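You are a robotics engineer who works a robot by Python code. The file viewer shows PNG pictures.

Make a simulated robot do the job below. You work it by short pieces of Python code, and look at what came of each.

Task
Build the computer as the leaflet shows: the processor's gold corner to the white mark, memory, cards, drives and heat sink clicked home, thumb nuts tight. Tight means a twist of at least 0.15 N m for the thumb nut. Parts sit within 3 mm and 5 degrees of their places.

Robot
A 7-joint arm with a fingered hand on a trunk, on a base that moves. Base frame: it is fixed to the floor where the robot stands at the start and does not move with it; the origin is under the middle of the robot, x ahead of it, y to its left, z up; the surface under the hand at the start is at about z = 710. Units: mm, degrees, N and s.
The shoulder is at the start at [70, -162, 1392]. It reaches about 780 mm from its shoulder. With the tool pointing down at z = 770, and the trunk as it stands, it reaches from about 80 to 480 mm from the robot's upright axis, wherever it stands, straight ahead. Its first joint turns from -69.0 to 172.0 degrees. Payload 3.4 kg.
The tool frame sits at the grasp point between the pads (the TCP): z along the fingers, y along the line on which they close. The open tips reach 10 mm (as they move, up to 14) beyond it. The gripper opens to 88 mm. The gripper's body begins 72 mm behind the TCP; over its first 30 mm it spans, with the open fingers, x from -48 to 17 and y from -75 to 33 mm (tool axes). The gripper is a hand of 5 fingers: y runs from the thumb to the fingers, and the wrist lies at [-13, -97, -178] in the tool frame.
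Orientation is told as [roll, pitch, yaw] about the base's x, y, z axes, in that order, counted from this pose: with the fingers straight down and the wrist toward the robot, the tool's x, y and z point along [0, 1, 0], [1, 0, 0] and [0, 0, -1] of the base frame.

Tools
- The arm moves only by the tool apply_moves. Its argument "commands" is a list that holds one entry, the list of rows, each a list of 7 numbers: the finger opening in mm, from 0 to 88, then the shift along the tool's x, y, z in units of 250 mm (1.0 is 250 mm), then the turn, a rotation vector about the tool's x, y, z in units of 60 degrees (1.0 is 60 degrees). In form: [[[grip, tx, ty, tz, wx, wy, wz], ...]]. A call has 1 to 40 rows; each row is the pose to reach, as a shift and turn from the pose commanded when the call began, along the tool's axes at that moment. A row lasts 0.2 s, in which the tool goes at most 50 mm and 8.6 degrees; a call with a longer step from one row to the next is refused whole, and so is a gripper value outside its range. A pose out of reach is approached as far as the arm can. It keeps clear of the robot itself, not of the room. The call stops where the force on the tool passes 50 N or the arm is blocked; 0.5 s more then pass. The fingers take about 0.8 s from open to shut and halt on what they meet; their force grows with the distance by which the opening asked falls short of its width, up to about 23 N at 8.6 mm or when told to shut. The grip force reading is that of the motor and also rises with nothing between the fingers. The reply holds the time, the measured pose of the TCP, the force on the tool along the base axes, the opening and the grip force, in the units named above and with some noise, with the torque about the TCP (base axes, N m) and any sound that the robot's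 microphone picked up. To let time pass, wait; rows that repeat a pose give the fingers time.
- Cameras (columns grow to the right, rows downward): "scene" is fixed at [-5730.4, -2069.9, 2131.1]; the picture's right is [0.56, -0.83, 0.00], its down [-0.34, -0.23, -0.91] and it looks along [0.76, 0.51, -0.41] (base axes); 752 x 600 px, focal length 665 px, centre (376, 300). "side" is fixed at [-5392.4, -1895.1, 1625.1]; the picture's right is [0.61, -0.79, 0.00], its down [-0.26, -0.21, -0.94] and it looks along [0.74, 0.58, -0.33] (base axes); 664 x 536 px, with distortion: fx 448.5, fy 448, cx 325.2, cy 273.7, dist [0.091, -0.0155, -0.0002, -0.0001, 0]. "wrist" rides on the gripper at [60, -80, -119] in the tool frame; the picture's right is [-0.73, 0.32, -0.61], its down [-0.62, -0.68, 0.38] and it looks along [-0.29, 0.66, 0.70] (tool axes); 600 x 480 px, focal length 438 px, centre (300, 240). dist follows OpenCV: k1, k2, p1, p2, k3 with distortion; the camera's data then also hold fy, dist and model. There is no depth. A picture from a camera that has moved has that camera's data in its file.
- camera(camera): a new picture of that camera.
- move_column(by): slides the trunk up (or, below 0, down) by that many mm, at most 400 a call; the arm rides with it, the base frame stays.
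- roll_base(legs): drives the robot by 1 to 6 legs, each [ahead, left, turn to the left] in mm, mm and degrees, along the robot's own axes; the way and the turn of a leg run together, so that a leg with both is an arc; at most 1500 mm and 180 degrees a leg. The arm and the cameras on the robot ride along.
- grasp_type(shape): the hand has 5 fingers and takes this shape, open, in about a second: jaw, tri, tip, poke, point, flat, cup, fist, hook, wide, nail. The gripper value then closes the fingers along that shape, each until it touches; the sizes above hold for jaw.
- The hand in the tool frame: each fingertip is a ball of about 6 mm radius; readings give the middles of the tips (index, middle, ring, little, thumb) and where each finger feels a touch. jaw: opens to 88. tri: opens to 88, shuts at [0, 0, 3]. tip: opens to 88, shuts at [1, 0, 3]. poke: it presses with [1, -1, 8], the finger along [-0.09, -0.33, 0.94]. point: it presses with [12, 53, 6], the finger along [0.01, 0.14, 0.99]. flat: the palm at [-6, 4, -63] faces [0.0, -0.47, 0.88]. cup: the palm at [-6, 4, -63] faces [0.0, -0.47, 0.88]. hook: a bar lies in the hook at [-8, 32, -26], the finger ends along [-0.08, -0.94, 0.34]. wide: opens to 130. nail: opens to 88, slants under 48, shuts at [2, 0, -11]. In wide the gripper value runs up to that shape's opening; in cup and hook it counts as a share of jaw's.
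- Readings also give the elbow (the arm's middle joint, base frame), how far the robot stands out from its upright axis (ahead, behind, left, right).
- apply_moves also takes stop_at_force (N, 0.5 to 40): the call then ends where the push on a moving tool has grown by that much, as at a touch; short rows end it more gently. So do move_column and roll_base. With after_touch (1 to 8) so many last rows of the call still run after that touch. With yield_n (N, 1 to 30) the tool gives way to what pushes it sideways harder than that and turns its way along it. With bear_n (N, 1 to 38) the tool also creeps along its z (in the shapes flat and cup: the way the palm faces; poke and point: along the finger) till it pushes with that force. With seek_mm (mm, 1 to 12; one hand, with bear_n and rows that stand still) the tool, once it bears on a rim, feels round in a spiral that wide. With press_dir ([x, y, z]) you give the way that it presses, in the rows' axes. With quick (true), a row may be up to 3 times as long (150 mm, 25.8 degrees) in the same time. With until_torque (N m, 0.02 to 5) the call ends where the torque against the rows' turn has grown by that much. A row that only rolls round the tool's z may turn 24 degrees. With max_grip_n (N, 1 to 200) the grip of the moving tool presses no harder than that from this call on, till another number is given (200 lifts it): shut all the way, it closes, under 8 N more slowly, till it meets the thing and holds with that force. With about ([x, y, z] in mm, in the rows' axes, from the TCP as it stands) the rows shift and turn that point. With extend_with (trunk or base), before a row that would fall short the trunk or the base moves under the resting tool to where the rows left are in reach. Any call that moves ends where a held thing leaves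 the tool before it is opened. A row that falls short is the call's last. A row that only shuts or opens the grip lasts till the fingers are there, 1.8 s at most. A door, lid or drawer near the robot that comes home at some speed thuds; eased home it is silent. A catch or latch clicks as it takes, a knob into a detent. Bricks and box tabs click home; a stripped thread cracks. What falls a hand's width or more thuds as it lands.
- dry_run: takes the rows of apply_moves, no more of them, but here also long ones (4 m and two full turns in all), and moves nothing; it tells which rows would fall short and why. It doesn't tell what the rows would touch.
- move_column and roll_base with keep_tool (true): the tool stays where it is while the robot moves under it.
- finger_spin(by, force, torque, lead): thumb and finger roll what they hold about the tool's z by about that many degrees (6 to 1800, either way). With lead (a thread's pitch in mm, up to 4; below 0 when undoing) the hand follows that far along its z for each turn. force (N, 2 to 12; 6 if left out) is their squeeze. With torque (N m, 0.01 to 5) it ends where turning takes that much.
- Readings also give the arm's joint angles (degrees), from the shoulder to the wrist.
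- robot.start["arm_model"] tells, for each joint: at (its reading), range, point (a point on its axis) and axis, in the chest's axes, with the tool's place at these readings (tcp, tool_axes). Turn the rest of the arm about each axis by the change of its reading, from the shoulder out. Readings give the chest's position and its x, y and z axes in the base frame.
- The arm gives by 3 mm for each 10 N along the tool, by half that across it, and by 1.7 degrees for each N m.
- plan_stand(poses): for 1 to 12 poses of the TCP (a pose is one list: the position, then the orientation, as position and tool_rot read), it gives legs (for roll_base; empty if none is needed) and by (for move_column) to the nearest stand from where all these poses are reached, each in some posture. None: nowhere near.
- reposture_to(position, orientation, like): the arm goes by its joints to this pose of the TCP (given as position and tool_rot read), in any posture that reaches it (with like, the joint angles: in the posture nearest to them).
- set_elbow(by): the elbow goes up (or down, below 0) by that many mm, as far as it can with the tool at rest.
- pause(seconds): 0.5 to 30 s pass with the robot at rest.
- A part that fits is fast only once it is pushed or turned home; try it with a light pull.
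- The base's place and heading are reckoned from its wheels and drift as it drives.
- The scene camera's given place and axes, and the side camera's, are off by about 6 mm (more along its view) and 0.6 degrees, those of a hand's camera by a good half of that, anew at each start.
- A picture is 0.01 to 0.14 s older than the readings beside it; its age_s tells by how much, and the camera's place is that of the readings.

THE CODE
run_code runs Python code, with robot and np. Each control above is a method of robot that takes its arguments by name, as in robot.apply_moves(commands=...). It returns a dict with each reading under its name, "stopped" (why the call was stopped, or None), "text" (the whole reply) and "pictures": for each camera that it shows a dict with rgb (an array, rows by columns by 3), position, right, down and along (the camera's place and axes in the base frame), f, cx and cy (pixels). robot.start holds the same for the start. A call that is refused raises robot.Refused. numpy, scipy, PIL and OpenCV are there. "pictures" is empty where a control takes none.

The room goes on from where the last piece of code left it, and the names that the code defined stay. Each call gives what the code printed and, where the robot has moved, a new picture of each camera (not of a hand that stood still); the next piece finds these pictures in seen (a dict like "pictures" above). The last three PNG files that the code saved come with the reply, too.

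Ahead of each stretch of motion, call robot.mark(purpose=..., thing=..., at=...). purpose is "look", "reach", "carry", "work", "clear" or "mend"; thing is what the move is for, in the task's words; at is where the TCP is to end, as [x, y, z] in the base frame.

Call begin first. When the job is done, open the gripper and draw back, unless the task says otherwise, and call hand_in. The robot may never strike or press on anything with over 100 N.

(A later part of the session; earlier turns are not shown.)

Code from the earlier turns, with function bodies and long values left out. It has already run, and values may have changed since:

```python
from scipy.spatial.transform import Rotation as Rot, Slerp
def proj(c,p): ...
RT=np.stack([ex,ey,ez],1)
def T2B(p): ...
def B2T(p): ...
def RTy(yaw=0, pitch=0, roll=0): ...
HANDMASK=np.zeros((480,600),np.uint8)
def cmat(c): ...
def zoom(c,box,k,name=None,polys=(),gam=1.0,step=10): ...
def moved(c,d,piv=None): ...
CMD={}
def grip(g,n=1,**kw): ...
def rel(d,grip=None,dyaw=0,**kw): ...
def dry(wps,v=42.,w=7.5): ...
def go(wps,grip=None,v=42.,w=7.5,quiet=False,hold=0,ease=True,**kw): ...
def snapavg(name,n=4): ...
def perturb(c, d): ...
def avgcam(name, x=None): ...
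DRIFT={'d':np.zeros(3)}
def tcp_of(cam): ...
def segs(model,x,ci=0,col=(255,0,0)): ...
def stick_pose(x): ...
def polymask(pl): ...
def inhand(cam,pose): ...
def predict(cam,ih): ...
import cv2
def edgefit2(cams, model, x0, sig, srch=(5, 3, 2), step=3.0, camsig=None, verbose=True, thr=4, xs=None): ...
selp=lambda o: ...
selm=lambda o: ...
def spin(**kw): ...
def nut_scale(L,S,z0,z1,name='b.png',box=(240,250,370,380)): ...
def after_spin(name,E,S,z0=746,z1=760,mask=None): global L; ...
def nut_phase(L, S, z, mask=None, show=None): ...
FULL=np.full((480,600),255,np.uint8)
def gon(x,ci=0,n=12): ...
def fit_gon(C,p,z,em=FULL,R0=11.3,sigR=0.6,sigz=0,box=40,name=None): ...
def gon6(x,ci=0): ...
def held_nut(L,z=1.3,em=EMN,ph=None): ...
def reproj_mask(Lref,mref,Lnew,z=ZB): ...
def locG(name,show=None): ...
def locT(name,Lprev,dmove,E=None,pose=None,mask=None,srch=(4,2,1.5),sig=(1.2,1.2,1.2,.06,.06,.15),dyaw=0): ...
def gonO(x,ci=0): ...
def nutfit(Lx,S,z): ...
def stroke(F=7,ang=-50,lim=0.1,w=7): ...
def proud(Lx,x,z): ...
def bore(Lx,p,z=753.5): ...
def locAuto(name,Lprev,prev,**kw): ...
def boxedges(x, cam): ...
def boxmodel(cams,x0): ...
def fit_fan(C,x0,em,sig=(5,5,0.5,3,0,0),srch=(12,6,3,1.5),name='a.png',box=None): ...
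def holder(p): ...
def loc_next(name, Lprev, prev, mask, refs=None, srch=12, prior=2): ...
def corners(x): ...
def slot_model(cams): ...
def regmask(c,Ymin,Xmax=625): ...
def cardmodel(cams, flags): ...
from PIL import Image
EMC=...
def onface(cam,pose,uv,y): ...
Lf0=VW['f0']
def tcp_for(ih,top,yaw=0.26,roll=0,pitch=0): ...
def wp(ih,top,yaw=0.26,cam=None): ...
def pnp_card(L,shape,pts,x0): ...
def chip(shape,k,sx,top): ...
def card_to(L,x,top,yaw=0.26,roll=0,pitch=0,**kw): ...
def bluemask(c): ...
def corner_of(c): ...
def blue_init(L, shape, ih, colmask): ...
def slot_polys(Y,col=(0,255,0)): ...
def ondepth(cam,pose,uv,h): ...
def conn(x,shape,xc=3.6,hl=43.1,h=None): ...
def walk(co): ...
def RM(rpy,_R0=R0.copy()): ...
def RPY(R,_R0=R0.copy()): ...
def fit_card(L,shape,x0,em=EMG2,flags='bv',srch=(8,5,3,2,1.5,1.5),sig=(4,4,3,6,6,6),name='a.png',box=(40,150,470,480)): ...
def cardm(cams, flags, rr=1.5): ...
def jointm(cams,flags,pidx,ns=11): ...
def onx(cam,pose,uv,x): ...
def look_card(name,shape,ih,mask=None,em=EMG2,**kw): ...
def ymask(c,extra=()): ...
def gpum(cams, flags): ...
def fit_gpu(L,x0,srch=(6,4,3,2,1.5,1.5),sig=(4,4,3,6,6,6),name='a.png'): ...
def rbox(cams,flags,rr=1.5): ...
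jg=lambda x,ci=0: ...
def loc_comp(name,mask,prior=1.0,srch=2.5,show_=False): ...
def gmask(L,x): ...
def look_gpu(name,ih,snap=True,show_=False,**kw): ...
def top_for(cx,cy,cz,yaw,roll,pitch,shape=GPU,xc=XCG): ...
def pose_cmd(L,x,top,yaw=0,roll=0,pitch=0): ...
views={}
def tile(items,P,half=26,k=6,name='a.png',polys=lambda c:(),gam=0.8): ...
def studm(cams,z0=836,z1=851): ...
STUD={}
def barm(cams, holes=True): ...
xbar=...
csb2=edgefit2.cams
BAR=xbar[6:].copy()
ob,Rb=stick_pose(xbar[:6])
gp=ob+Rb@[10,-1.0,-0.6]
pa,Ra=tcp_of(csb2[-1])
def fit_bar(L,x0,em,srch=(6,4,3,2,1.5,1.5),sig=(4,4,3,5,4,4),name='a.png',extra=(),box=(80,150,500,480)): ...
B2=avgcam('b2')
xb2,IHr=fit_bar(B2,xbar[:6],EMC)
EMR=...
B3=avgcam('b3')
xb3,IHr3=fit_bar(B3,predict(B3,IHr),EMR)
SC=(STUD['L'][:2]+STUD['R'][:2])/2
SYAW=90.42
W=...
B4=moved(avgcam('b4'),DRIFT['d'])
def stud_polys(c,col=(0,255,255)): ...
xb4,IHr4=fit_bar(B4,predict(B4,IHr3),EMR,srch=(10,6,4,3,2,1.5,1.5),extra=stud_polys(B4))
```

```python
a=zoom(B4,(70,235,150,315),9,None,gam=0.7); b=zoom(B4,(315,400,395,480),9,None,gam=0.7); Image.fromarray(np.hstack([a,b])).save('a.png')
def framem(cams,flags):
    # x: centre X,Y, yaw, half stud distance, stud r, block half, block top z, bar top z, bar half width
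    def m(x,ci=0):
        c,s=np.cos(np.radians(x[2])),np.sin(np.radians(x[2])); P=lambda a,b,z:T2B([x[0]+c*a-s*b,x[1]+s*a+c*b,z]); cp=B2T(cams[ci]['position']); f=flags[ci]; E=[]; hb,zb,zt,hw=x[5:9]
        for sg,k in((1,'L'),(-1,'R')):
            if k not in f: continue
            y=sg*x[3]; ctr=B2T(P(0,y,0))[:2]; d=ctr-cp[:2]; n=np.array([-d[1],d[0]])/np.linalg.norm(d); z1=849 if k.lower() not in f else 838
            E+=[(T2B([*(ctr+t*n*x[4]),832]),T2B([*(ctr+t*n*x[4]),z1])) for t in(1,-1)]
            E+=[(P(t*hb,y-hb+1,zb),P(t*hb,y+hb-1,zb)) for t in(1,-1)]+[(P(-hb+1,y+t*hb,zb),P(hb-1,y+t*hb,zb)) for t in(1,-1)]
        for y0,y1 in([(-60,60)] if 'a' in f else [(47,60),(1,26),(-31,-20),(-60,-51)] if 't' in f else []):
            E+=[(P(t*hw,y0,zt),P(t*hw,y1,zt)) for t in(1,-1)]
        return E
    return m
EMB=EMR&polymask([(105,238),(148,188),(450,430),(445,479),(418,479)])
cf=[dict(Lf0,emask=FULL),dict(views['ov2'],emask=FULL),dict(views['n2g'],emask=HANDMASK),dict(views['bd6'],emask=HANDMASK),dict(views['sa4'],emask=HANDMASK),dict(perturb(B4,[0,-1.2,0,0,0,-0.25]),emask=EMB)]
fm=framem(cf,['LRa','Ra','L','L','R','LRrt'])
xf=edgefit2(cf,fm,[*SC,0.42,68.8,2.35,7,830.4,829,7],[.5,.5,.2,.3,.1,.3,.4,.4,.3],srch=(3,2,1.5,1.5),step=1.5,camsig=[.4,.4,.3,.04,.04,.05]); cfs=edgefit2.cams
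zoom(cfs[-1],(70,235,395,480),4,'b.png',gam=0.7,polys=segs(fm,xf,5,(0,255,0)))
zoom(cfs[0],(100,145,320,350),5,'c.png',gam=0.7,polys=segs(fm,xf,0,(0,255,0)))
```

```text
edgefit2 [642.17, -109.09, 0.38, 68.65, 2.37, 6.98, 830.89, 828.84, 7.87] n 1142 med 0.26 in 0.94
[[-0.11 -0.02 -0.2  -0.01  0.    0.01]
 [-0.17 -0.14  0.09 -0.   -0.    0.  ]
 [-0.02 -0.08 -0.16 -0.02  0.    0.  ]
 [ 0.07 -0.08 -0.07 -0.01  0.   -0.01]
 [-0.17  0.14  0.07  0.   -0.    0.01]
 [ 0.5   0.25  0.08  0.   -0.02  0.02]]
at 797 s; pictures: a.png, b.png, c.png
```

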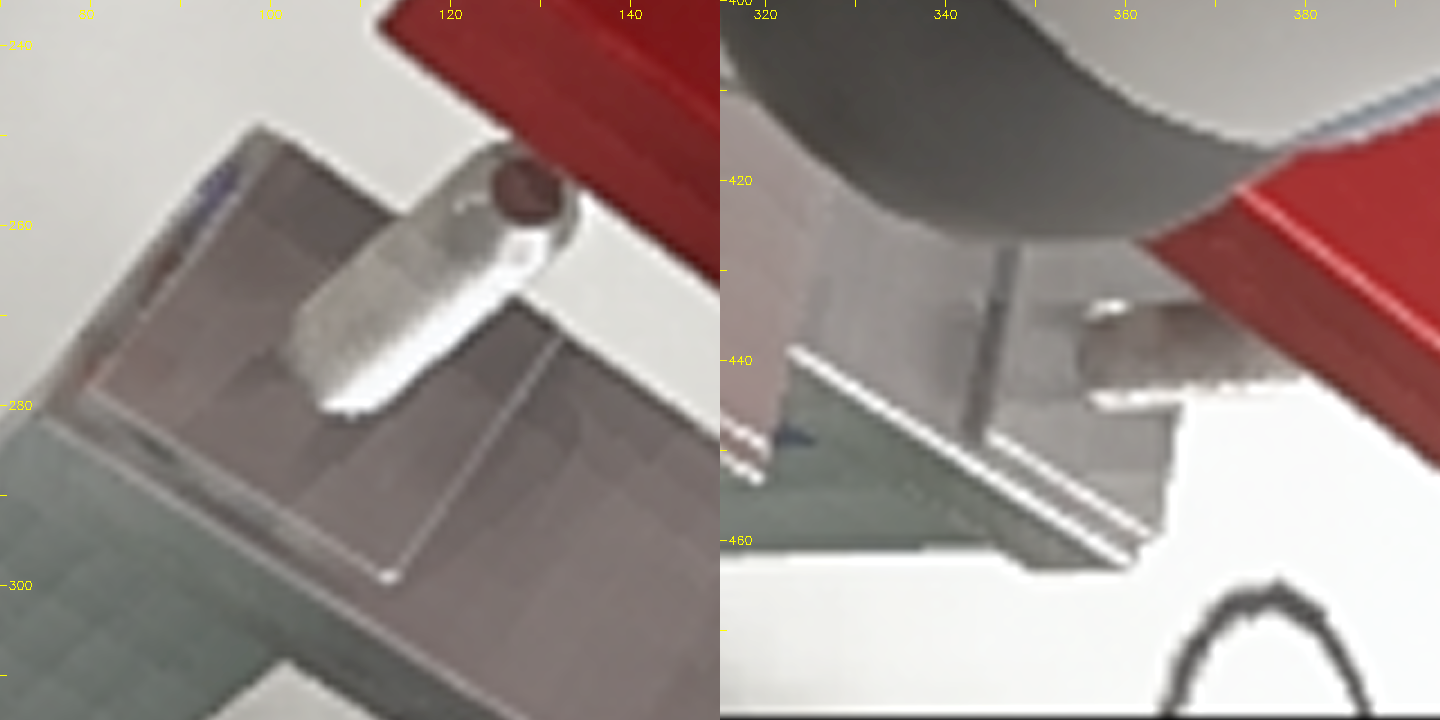

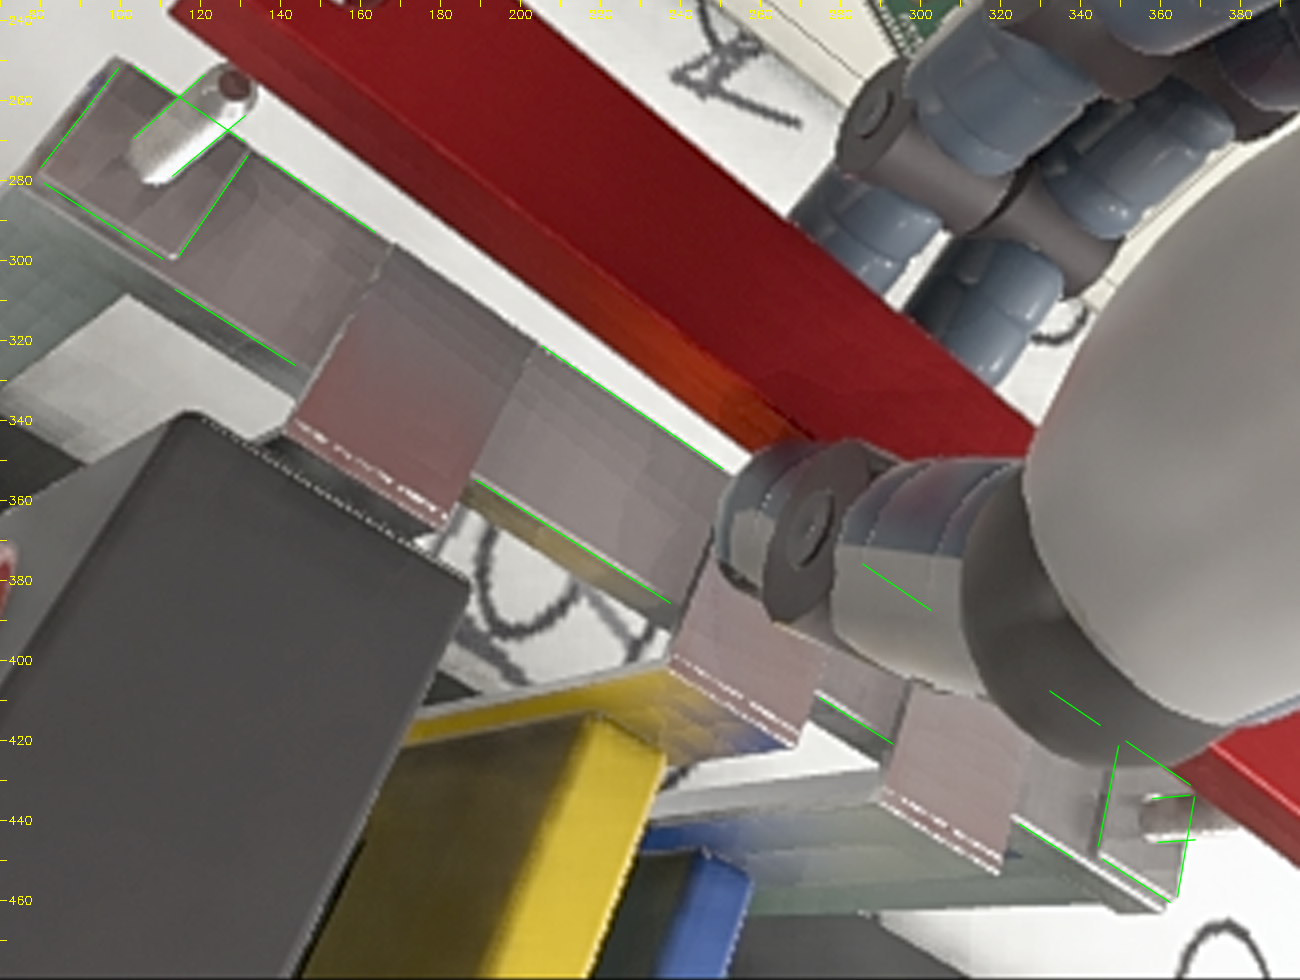

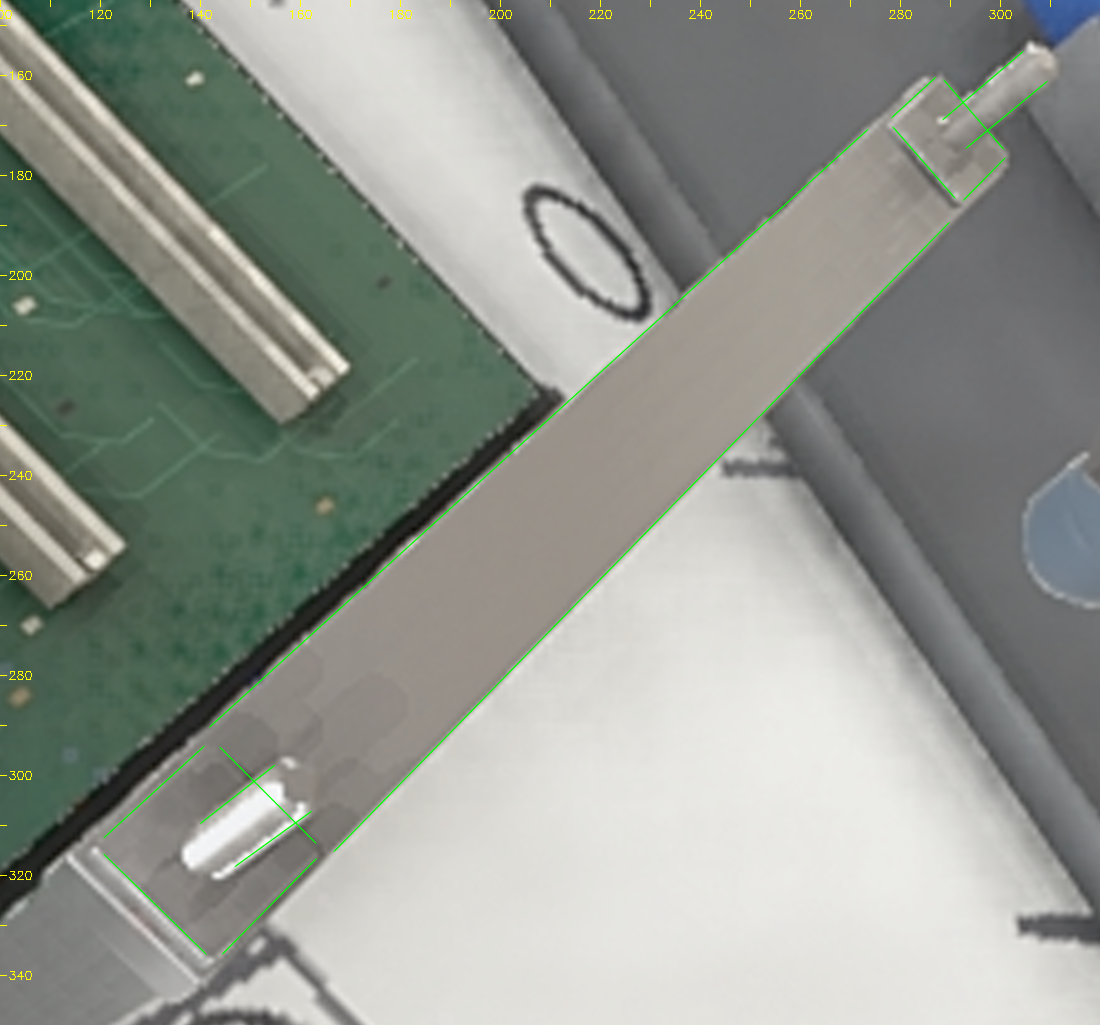

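```python
BAR=BAR*68.7/BAR[3] if abs(BAR[3]-68.7)>0.01 else BAR; xf[3]=68.7; FRM=xf.copy(); print(BAR)
def bar_mask(L,x,grow=5):
    o,R=stick_pose(x[:6]); a,b,h=BAR[0]/2,BAR[1]/2,BAR[2]; P=np.array([[sx*a,sy*b,z] for sx in(-1,1) for sy in(-1,1) for z in(0,-h)])
    im=np.zeros((480,600),np.uint8); cv2.fillConvexPoly(im,cv2.convexHull(proj(L,(o+P@R.T)@RT.T).astype(np.int32)),255); return 255-cv2.dilate(im,np.ones((grow,grow),np.uint8))
def holes(x):
    o,R=stick_pose(x[:6]); out=[]
    for sg in(1,-1):
        st=np.array([FRM[0]-sg*FRM[3]*np.sin(np.radians(FRM[2])),FRM[1]+sg*FRM[3]*np.cos(np.radians(FRM[2])),850.4]); out.append(o+R@[sg*BAR[3],0,-BAR[2]]-st)
    return np.array(out)
def look_bar(name,ih,d0,snap=True):
    if snap: snapavg(name)
    C=perturb(avgcam(name),d0); x,ih=fit_bar(C,predict(C,ih),EMR,srch=(8,5,3,2,1.5,1.5))
    C=dict(C,emask=EMR&bar_mask(C,x)); m=framem([C],['LRrt']); edgefit2([C],m,FRM,[0]*9,srch=(4,3,2,1.5,1.5),step=1.5,camsig=[1.2,1.2,1.0,.06,.06,.2],verbose=False); L=edgefit2.cams[0]
    x=predict(L,ih); d=np.r_[B2T(L['position'])-B2T(avgcam(name)['position']),np.degrees(RT.T@Rot.from_matrix(cmat(L)@cmat(avgcam(name)).T).as_rotvec())]
    zoom(L,(60,170,470,480),3,'a.png',gam=0.7,polys=segs(m,FRM,0,(0,255,255))+segs(barm([(L,np.r_[x,BAR])]),np.r_[x,BAR],0,(0,255,0)),step=20)
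    print('cam corr',d.round(2),'bar',x.round(2)); print('holes - stud tips',holes(x).round(2).tolist()); return L,x,ih,d
Lb4,xb4,IHr4,dB=look_bar('b4',IHr4,[0,0.3,0,0,0,-0.25],snap=False)
r=card_to(Lb4,xb4,[FRM[0],FRM[1],861.3],yaw=90+FRM[2],v=3,w=1.0,hold=2)
Lb5,xb5,IHr5,dB=look_bar('b5',IHr4,dB)
```

```text
[152.598479    15.4499815    8.22992611  68.7          2.95619479]
bar [ 640.29 -108.63  872.85   87.83   -0.32   -0.09] in hand [-9.89 -2.26 -0.49] [ 0.59 -3.03  0.28]
cam corr [ 0.37  0.77  0.17 -0.   -0.   -0.23] bar [ 640.69 -108.14  873.02   87.85   -0.32   -0.08]
holes - stud tips [[1.6, 0.91, 14.49], [-4.47, 1.0, 14.29]]
t=798.8 T=[645.5, -99.7, 861.2] rot=[-3.1, -0.3, 0.3] F=[-0.2, -0.6, -0.6] M=[0.02, 0.01, 0.0] w=9.6 ff=9.0 q=[91, 66, -135, 120, 19, -58, 106] err=[1.7, 0.5, -0.7]
   | mean force: [0.17, 0.0, -0.81]
   | touch: [[6.7, 4.5, 2.5], [-7.4, 6.5, 3.0], -, -, [0.5, -9.7, 3.5]]
bar [ 642.   -109.19  862.51   92.57   -1.35   -0.41] in hand [-9.94 -2.22 -0.36] [ 2.65 -3.53 -1.23]
cam corr [ 1.06  1.33 -1.01  0.02  0.   -0.36] bar [ 642.5  -108.76  861.3    92.44   -1.35   -0.44]
holes - stud tips [[-1.95, 0.34, 3.19], [3.0, 0.46, 2.15]]
at 799 s; pictures: scene, wrist, side, a.png
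```

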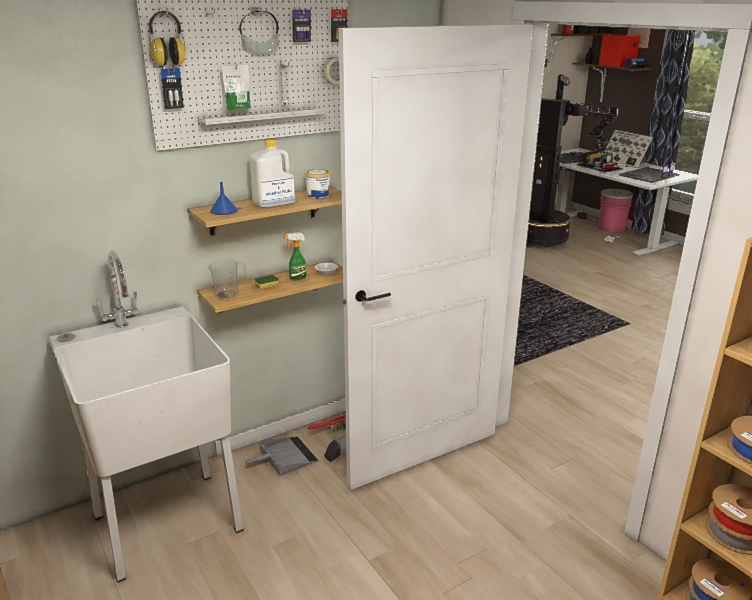

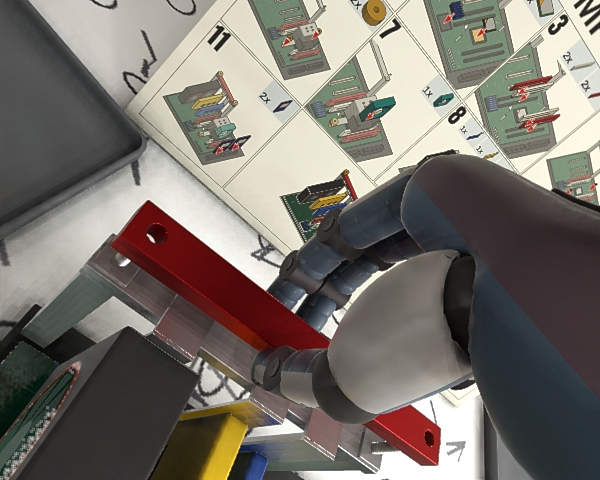

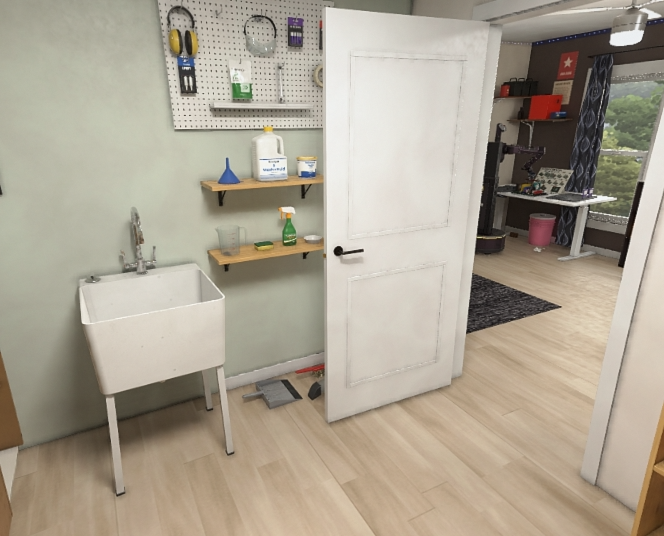

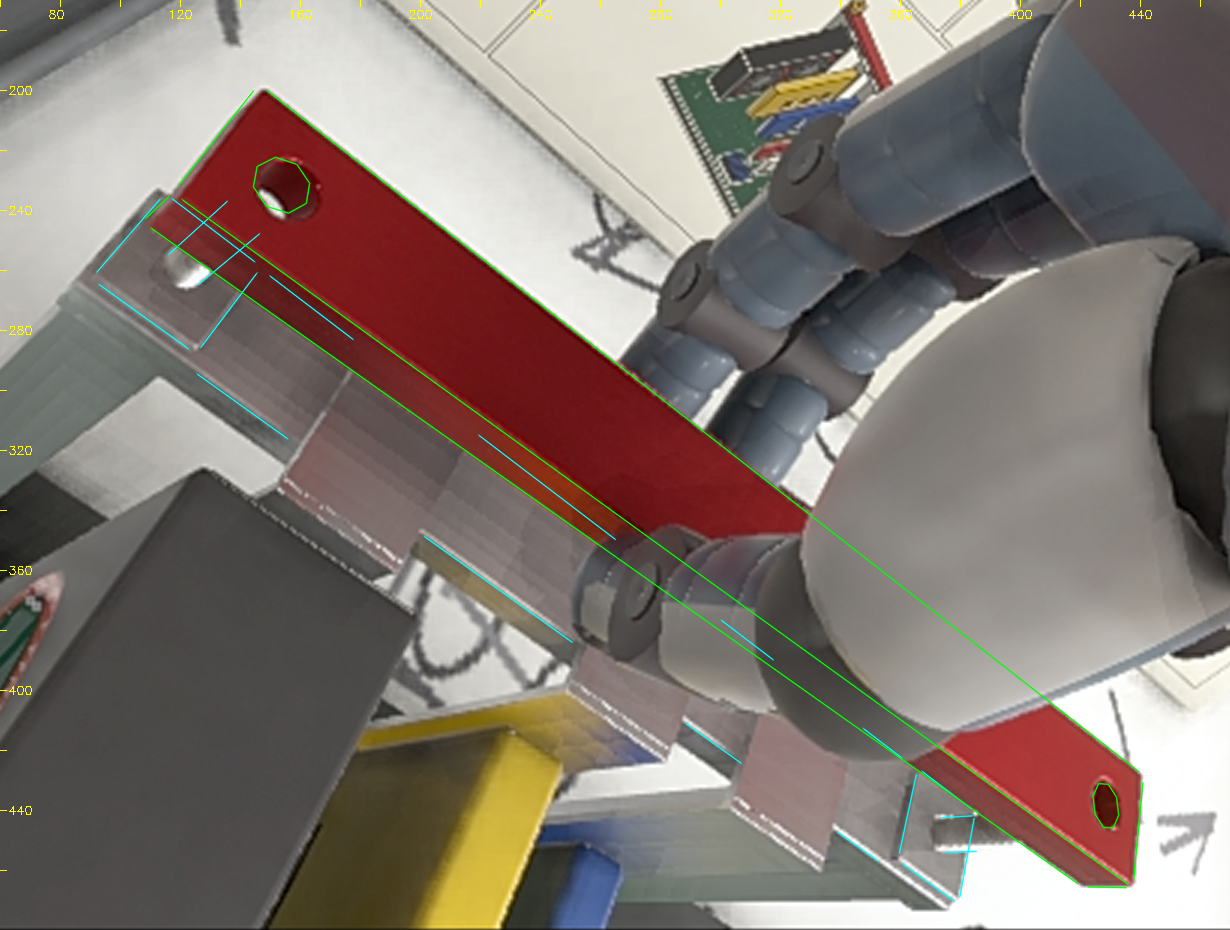

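```python
def redimg(c):
    im=c['rgb'].astype(np.float32); r_=(im[...,0]+4)/(im.sum(2)+12); v=np.clip((r_-0.33)/0.45,0,1)
    out=np.stack([v**(1/0.6)*255,im[...,0],im[...,0]*0.3],-1); return out
def barm2(L,x0):
    o,R=stick_pose(x0[:6]); cp=R.T@(B2T(L['position'])-o); sy=1 if cp[1]>0 else -1
    def m(x,ci=0):
        o,R=stick_pose(x[:6]); a,b,h=x[6]/2,x[7]/2,x[8]
        E=[([-a+1,-sy*b,0],[a-1,-sy*b,0]),([-a+1,sy*b,-h],[a-1,sy*b,-h])]
        for s in(1,-1):
            E+=[([s*a,-b+1,0],[s*a,b-1,0]),([s*a,sy*b,-1],[s*a,sy*b,-h+1])]
            th=np.radians(np.arange(0,361,30)); Q=np.stack([s*x[9]+x[10]*np.cos(th),x[10]*np.sin(th),0*th],1); E+=[(Q[i],Q[i+1]) for i in range(12)]
        return (o+np.array(E,float)@R.T)@RT.T
    return m
def ends(L,x,m,name):
    o,R=stick_pose(x[:6]); ims=[]
    for s in(1,-1):
        u,v=proj(L,T2B(o+R@[s*68,0,-3])).astype(int); ims.append(zoom(L,(u-38,v-38,u+38,v+38),9,None,gam=0.6,polys=segs(m,x,0,(0,255,0))))
    Image.fromarray(np.hstack(ims)).save(name)
# calibrate the outline on the view taken before the grip (grey background, no clutter)
B2r=dict(B2,emask=EMC); B3r=dict(B3,emask=EMR); B4r=dict(Lb4,emask=EMR); B5r=dict(Lb5,emask=EMR)
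for C,x in[(B2r,xb2),(B3r,xb3),(B4r,xb4),(B5r,xb5+[0,-0.7,0,0,0,0])]:
    x0=np.r_[x,BAR]; m=barm2(C,x0); xx=edgefit2([C],m,x0,[3,3,3,3,3,3,1,0.3,0.5,0,0.3],srch=(3,2,1.5,1.5),step=1.2)
ends(B5r,xx,m,'a.png')
```

```text
edgefit2 [536.27, 245.01, 732.02, 79.61, 1.43, -0.48, 152.73, 15.31, 8.45, 68.7, 3.09] n 527 med 0.23 in 0.99
edgefit2 [536.55, 243.81, 761.95, 82.38, 2.11, -3.15, 153.04, 15.34, 8.5, 68.7, 3.07] n 543 med 0.0 in 0.99
edgefit2 [640.75, -108.52, 873.22, 88.19, 1.57, -0.59, 153.45, 15.34, 8.42, 68.7, 3.0] n 560 med 0.01 in 0.96
edgefit2 [642.34, -109.38, 861.63, 92.83, -0.92, -1.04, 152.86, 15.34, 8.21, 68.7, 3.2] n 545 med 0.01 in 0.97
at 799 s; pictures: a.png
```

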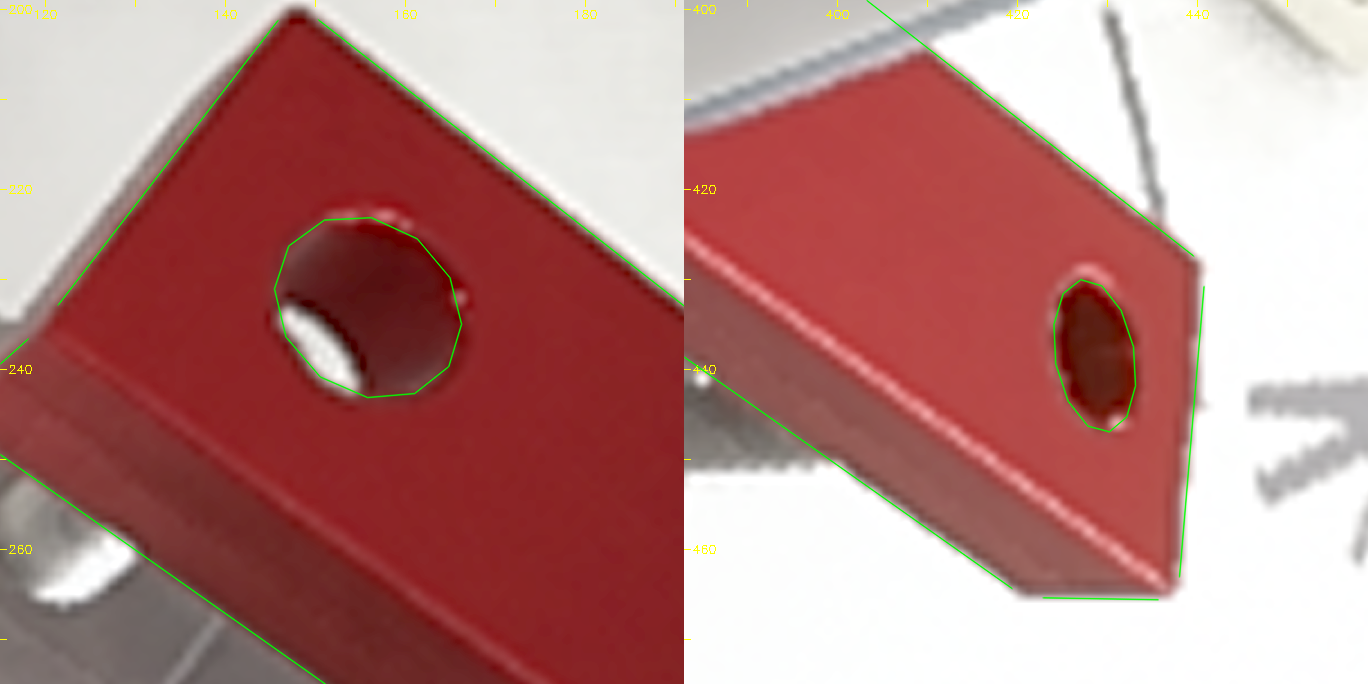

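```python
def barm2(L,x0):
    o,R=stick_pose(x0[:6]); cp=R.T@(B2T(L['position'])-o); sy=1 if cp[1]>0 else -1
    def m(x,ci=0):
        o,R=stick_pose(x[:6]); a,b,h=x[6]/2,x[7]/2,x[8]
        E=[([-a+1,-sy*b,0],[a-1,-sy*b,0]),([-a+1,sy*b,-h],[a-1,sy*b,-h]),([-a,-b+1,0],[-a,b-1,0]),([-a,sy*b,-1],[-a,sy*b,-h+1])]
        for s in(1,-1):
            th=np.radians(np.arange(0,361,30)); Q=np.stack([s*x[9]+x[10]*np.cos(th),x[10]*np.sin(th),0*th],1); E+=[(Q[i],Q[i+1]) for i in range(12)]
        return (o+np.array(E,float)@R.T)@RT.T
    return m
x0=np.r_[xb2[:3],79.33,0,0,BAR]; m=barm2(B2r,x0); xx=edgefit2([B2r],m,x0,[3,3,3,0.15,0.2,0.05,1,0.4,0.6,0,0.3],srch=(3,2,1.5,1.5),step=1.2); BAR2=xx[6:].copy(); ends(B2r,xx,m,'b.png')
def fit_bar(L,x0,em,srch=(6,4,3,2,1.5,1.5),sig=(4,4,3,5,3,4),name='b.png',**kw):
    L['emask']=em; x0=np.r_[x0,BAR2]; m=barm2(L,x0); x=edgefit2([L],m,x0,[*sig]+[0]*5,srch=srch,step=1.2,verbose=False); ends(L,x,m,name)
    ih=inhand(L,stick_pose(x[:6])); print('in hand',ih[0].round(2), Rot.from_matrix(np.diag([1,-1,-1])@ih[1]).as_euler('ZYX',degrees=True).round(2)); return x[:6],ih
IHr5=inhand(B5r,stick_pose([642.34,-109.38,861.63,92.83,-0.92,-1.04]))
Lb5,xb5,IHr5,dB=look_bar('b5',IHr5,dB,snap=False)
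```

```text
edgefit2 [536.57, 244.84, 731.43, 79.28, 0.04, -0.0, 152.2, 15.26, 8.55, 68.7, 3.1] n 482 med 0.21 in 0.99
in hand [-10.84  -2.03  -0.23] [ 2.85 -3.84 -0.99]
cam corr [ 1.1   1.34 -1.04  0.02  0.   -0.38] bar [ 642.69 -109.67  861.19   92.62   -1.09   -0.75]
holes - stud tips [[-2.01, -0.55, 3.46], [3.36, -0.4, 1.66]]
at 799 s; pictures: b.png, a.png
```

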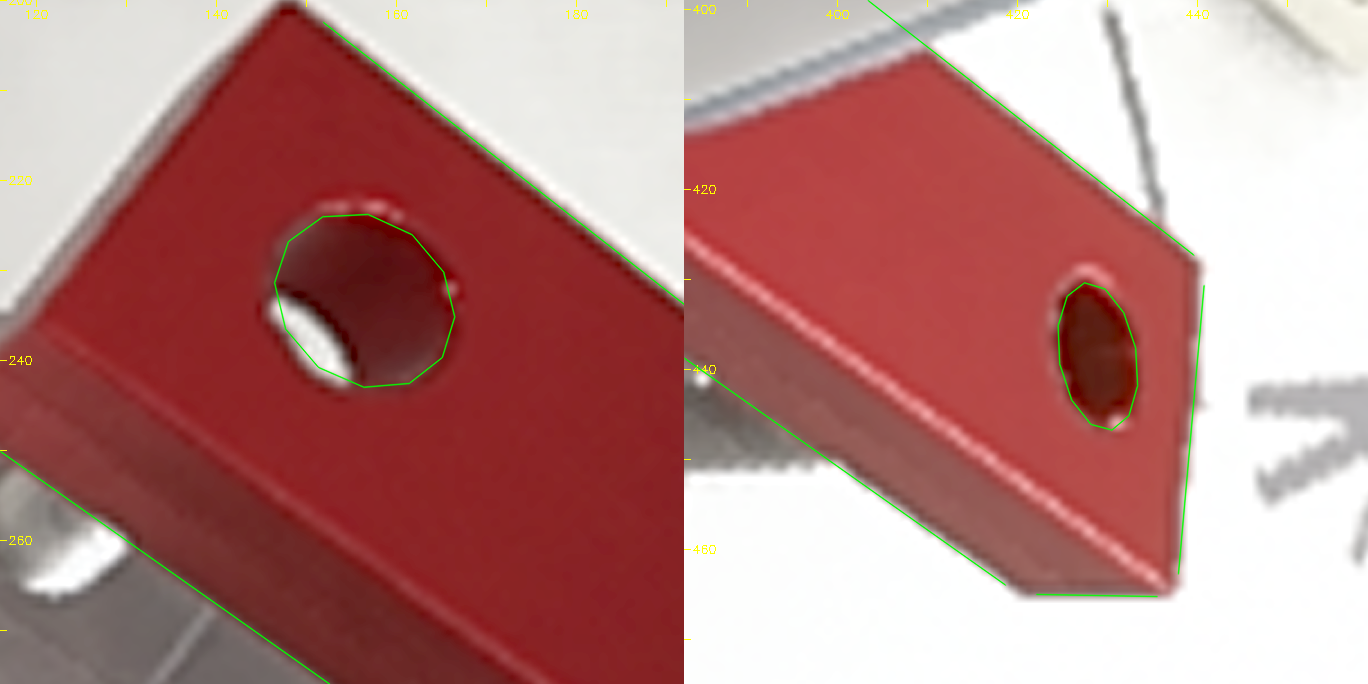

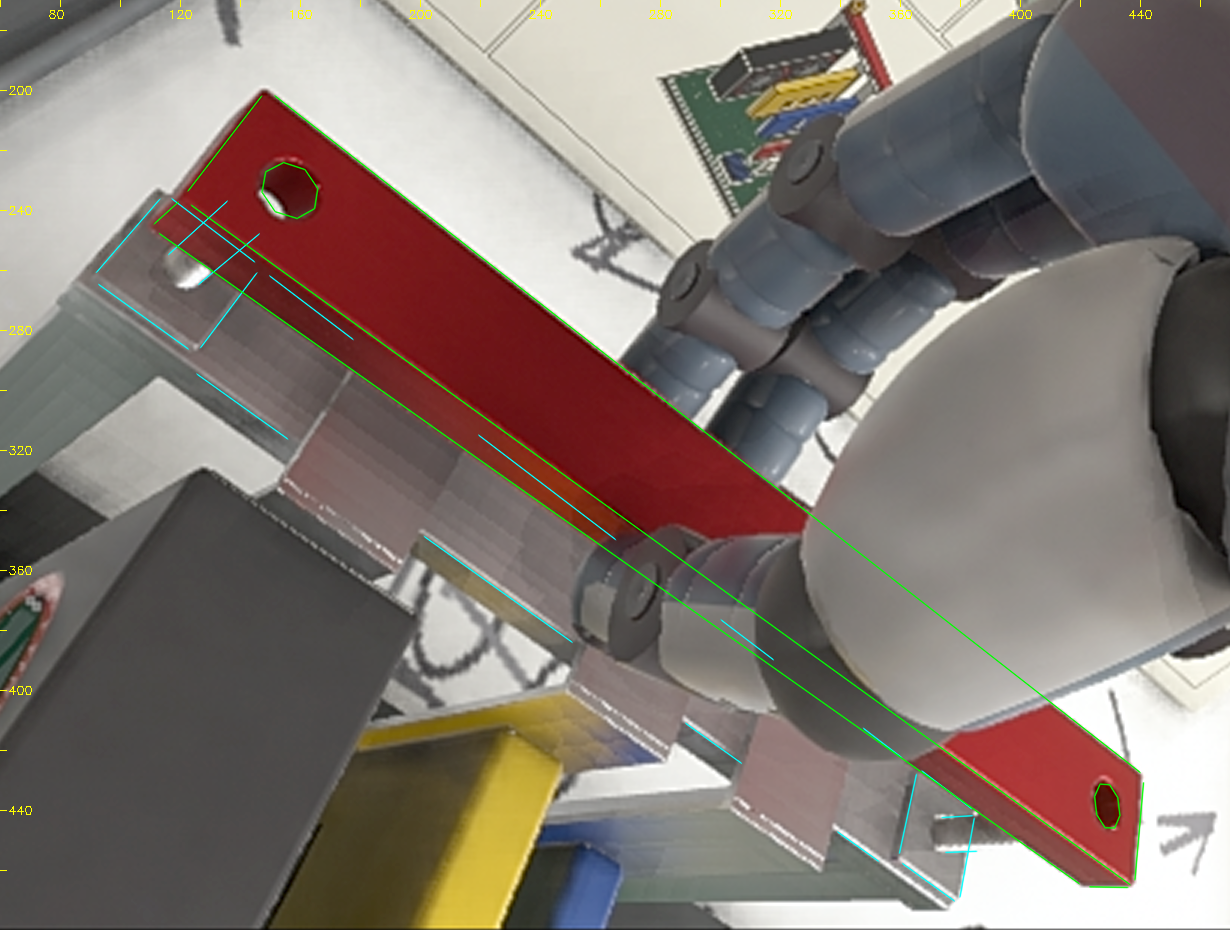

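```python
r=card_to(Lb5,xb5,[FRM[0],FRM[1]-0.15,860.0],yaw=90+FRM[2],v=2,w=0.8,hold=3,max_grip_n=6.5)
Lb6,xb6,IHr6,dB=look_bar('b6',IHr5,dB)
```

```text
t=800.7 T=[645.4, -100.3, 858.5] rot=[-4.0, 0.8, -2.4] F=[-0.2, -0.1, -0.2] M=[-0.02, -0.03, 0.0] w=12.3 ff=6.8 q=[80, 67, -122, 118, 22, -62, 102] err=[1.8, -0.5, -2.0]
   | mean force: [-0.15, -0.18, -0.5]
   | touch: [[8.1, 5.0, 2.8], [-8.7, 5.8, 2.2], -, -, [-0.1, -9.8, 1.9]]
in hand [-11.03  -1.74  -0.54] [ 2.42 -4.32  1.85]
cam corr [ 0.9   0.75 -0.73 -0.    0.   -0.22] bar [ 643.09 -110.37  859.93   89.78    2.8    -0.34]
holes - stud tips [[1.24, -1.23, 1.72], [-0.2, -1.23, 0.9]]
at 801 s; pictures: scene, wrist, side, b.png, a.png
```

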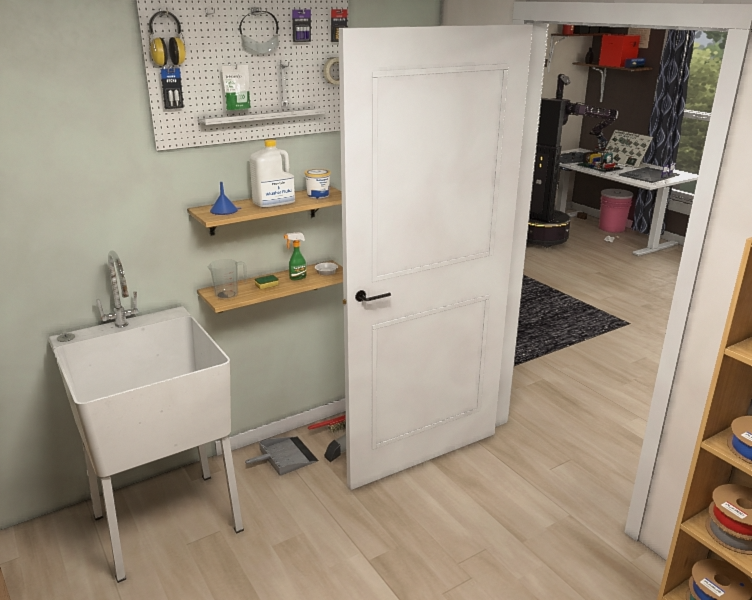

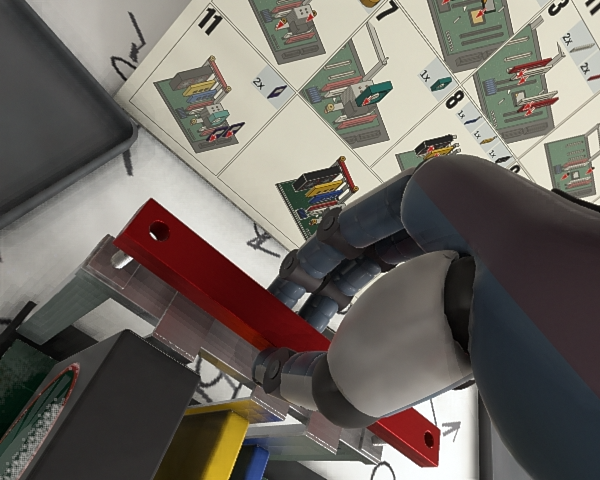

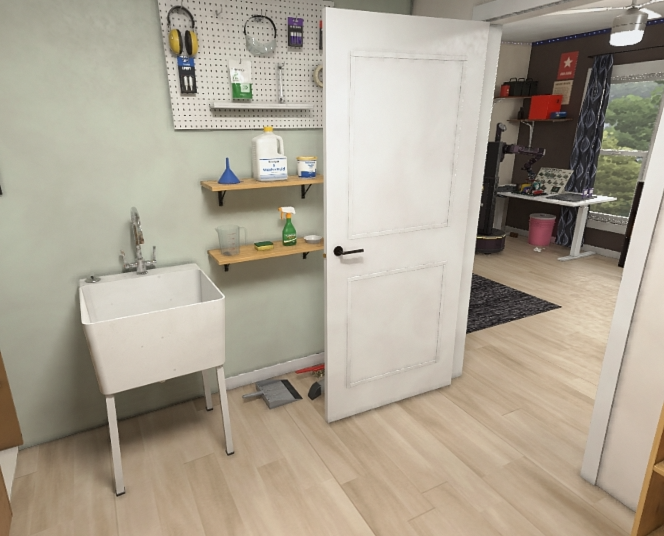

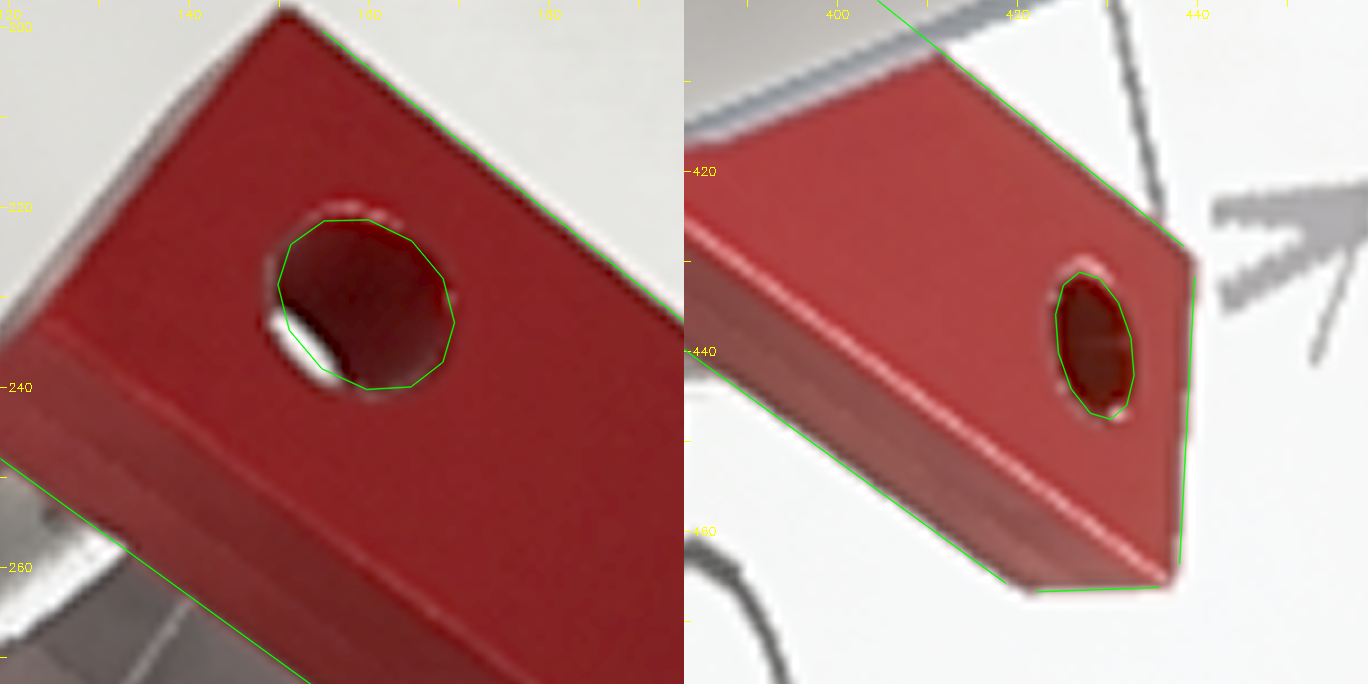

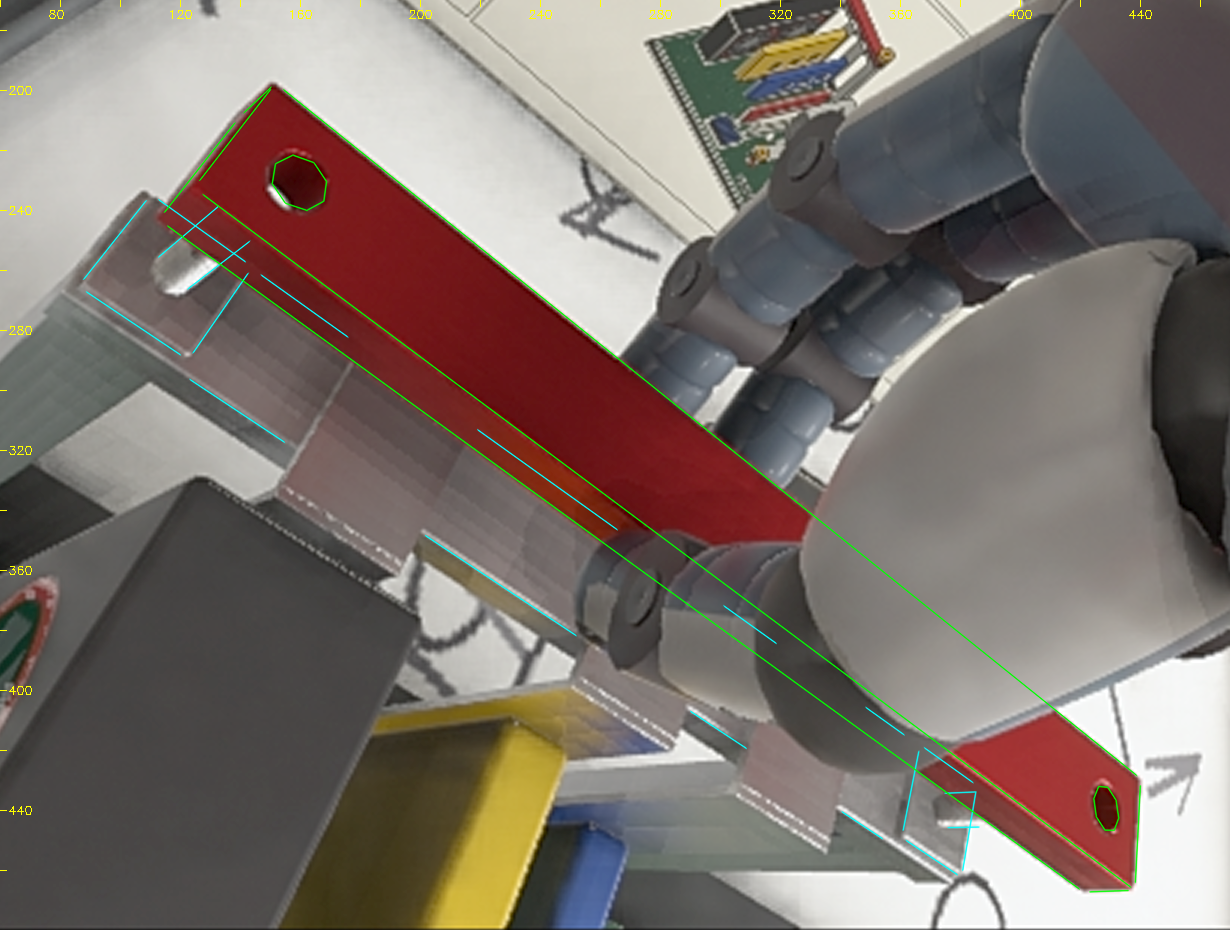

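```python
robot.mark(purpose='work',thing='red bar',at=T2B([644,-99,839]).tolist())
p1,R1=pose_cmd(Lb6,xb6,[FRM[0]+0.15,FRM[1]-0.25,859.6],90+FRM[2]-0.05,1.0,0)
r=go([(p1,R1),(p1,R1),(p1+[0,0,-6.5],R1)],v=1.7,w=1.0,ease=False,hold=1)
Lb7,xb7,IHr7,dB=look_bar('b7',IHr6,dB)
```

```text
t=802.3 T=[644.1, -97.7, 851.3] rot=[-4.4, -0.9, -1.5] F=[-0.6, -0.1, 0.0] M=[0.04, -0.01, 0.0] w=11.5 ff=6.2 q=[78, 66, -122, 118, 18, -62, 104] err=[1.3, 1.1, -2.4]
   | touch: [[7.3, 5.4, 2.7], [-8.1, 5.7, 3.7], -, -, [0.4, -11.4, 2.4]]
in hand [-10.96  -2.18  -0.09] [ 1.8  -4.61  0.97]
cam corr [ 1.13  0.43 -0.75 -0.    0.   -0.31] bar [ 642.19 -108.54  852.24   89.91    0.19   -0.11]
holes - stud tips [[0.55, 0.57, -6.27], [-0.57, 0.56, -6.52]]
at 802 s; pictures: scene, wrist, side, b.png, a.png
```

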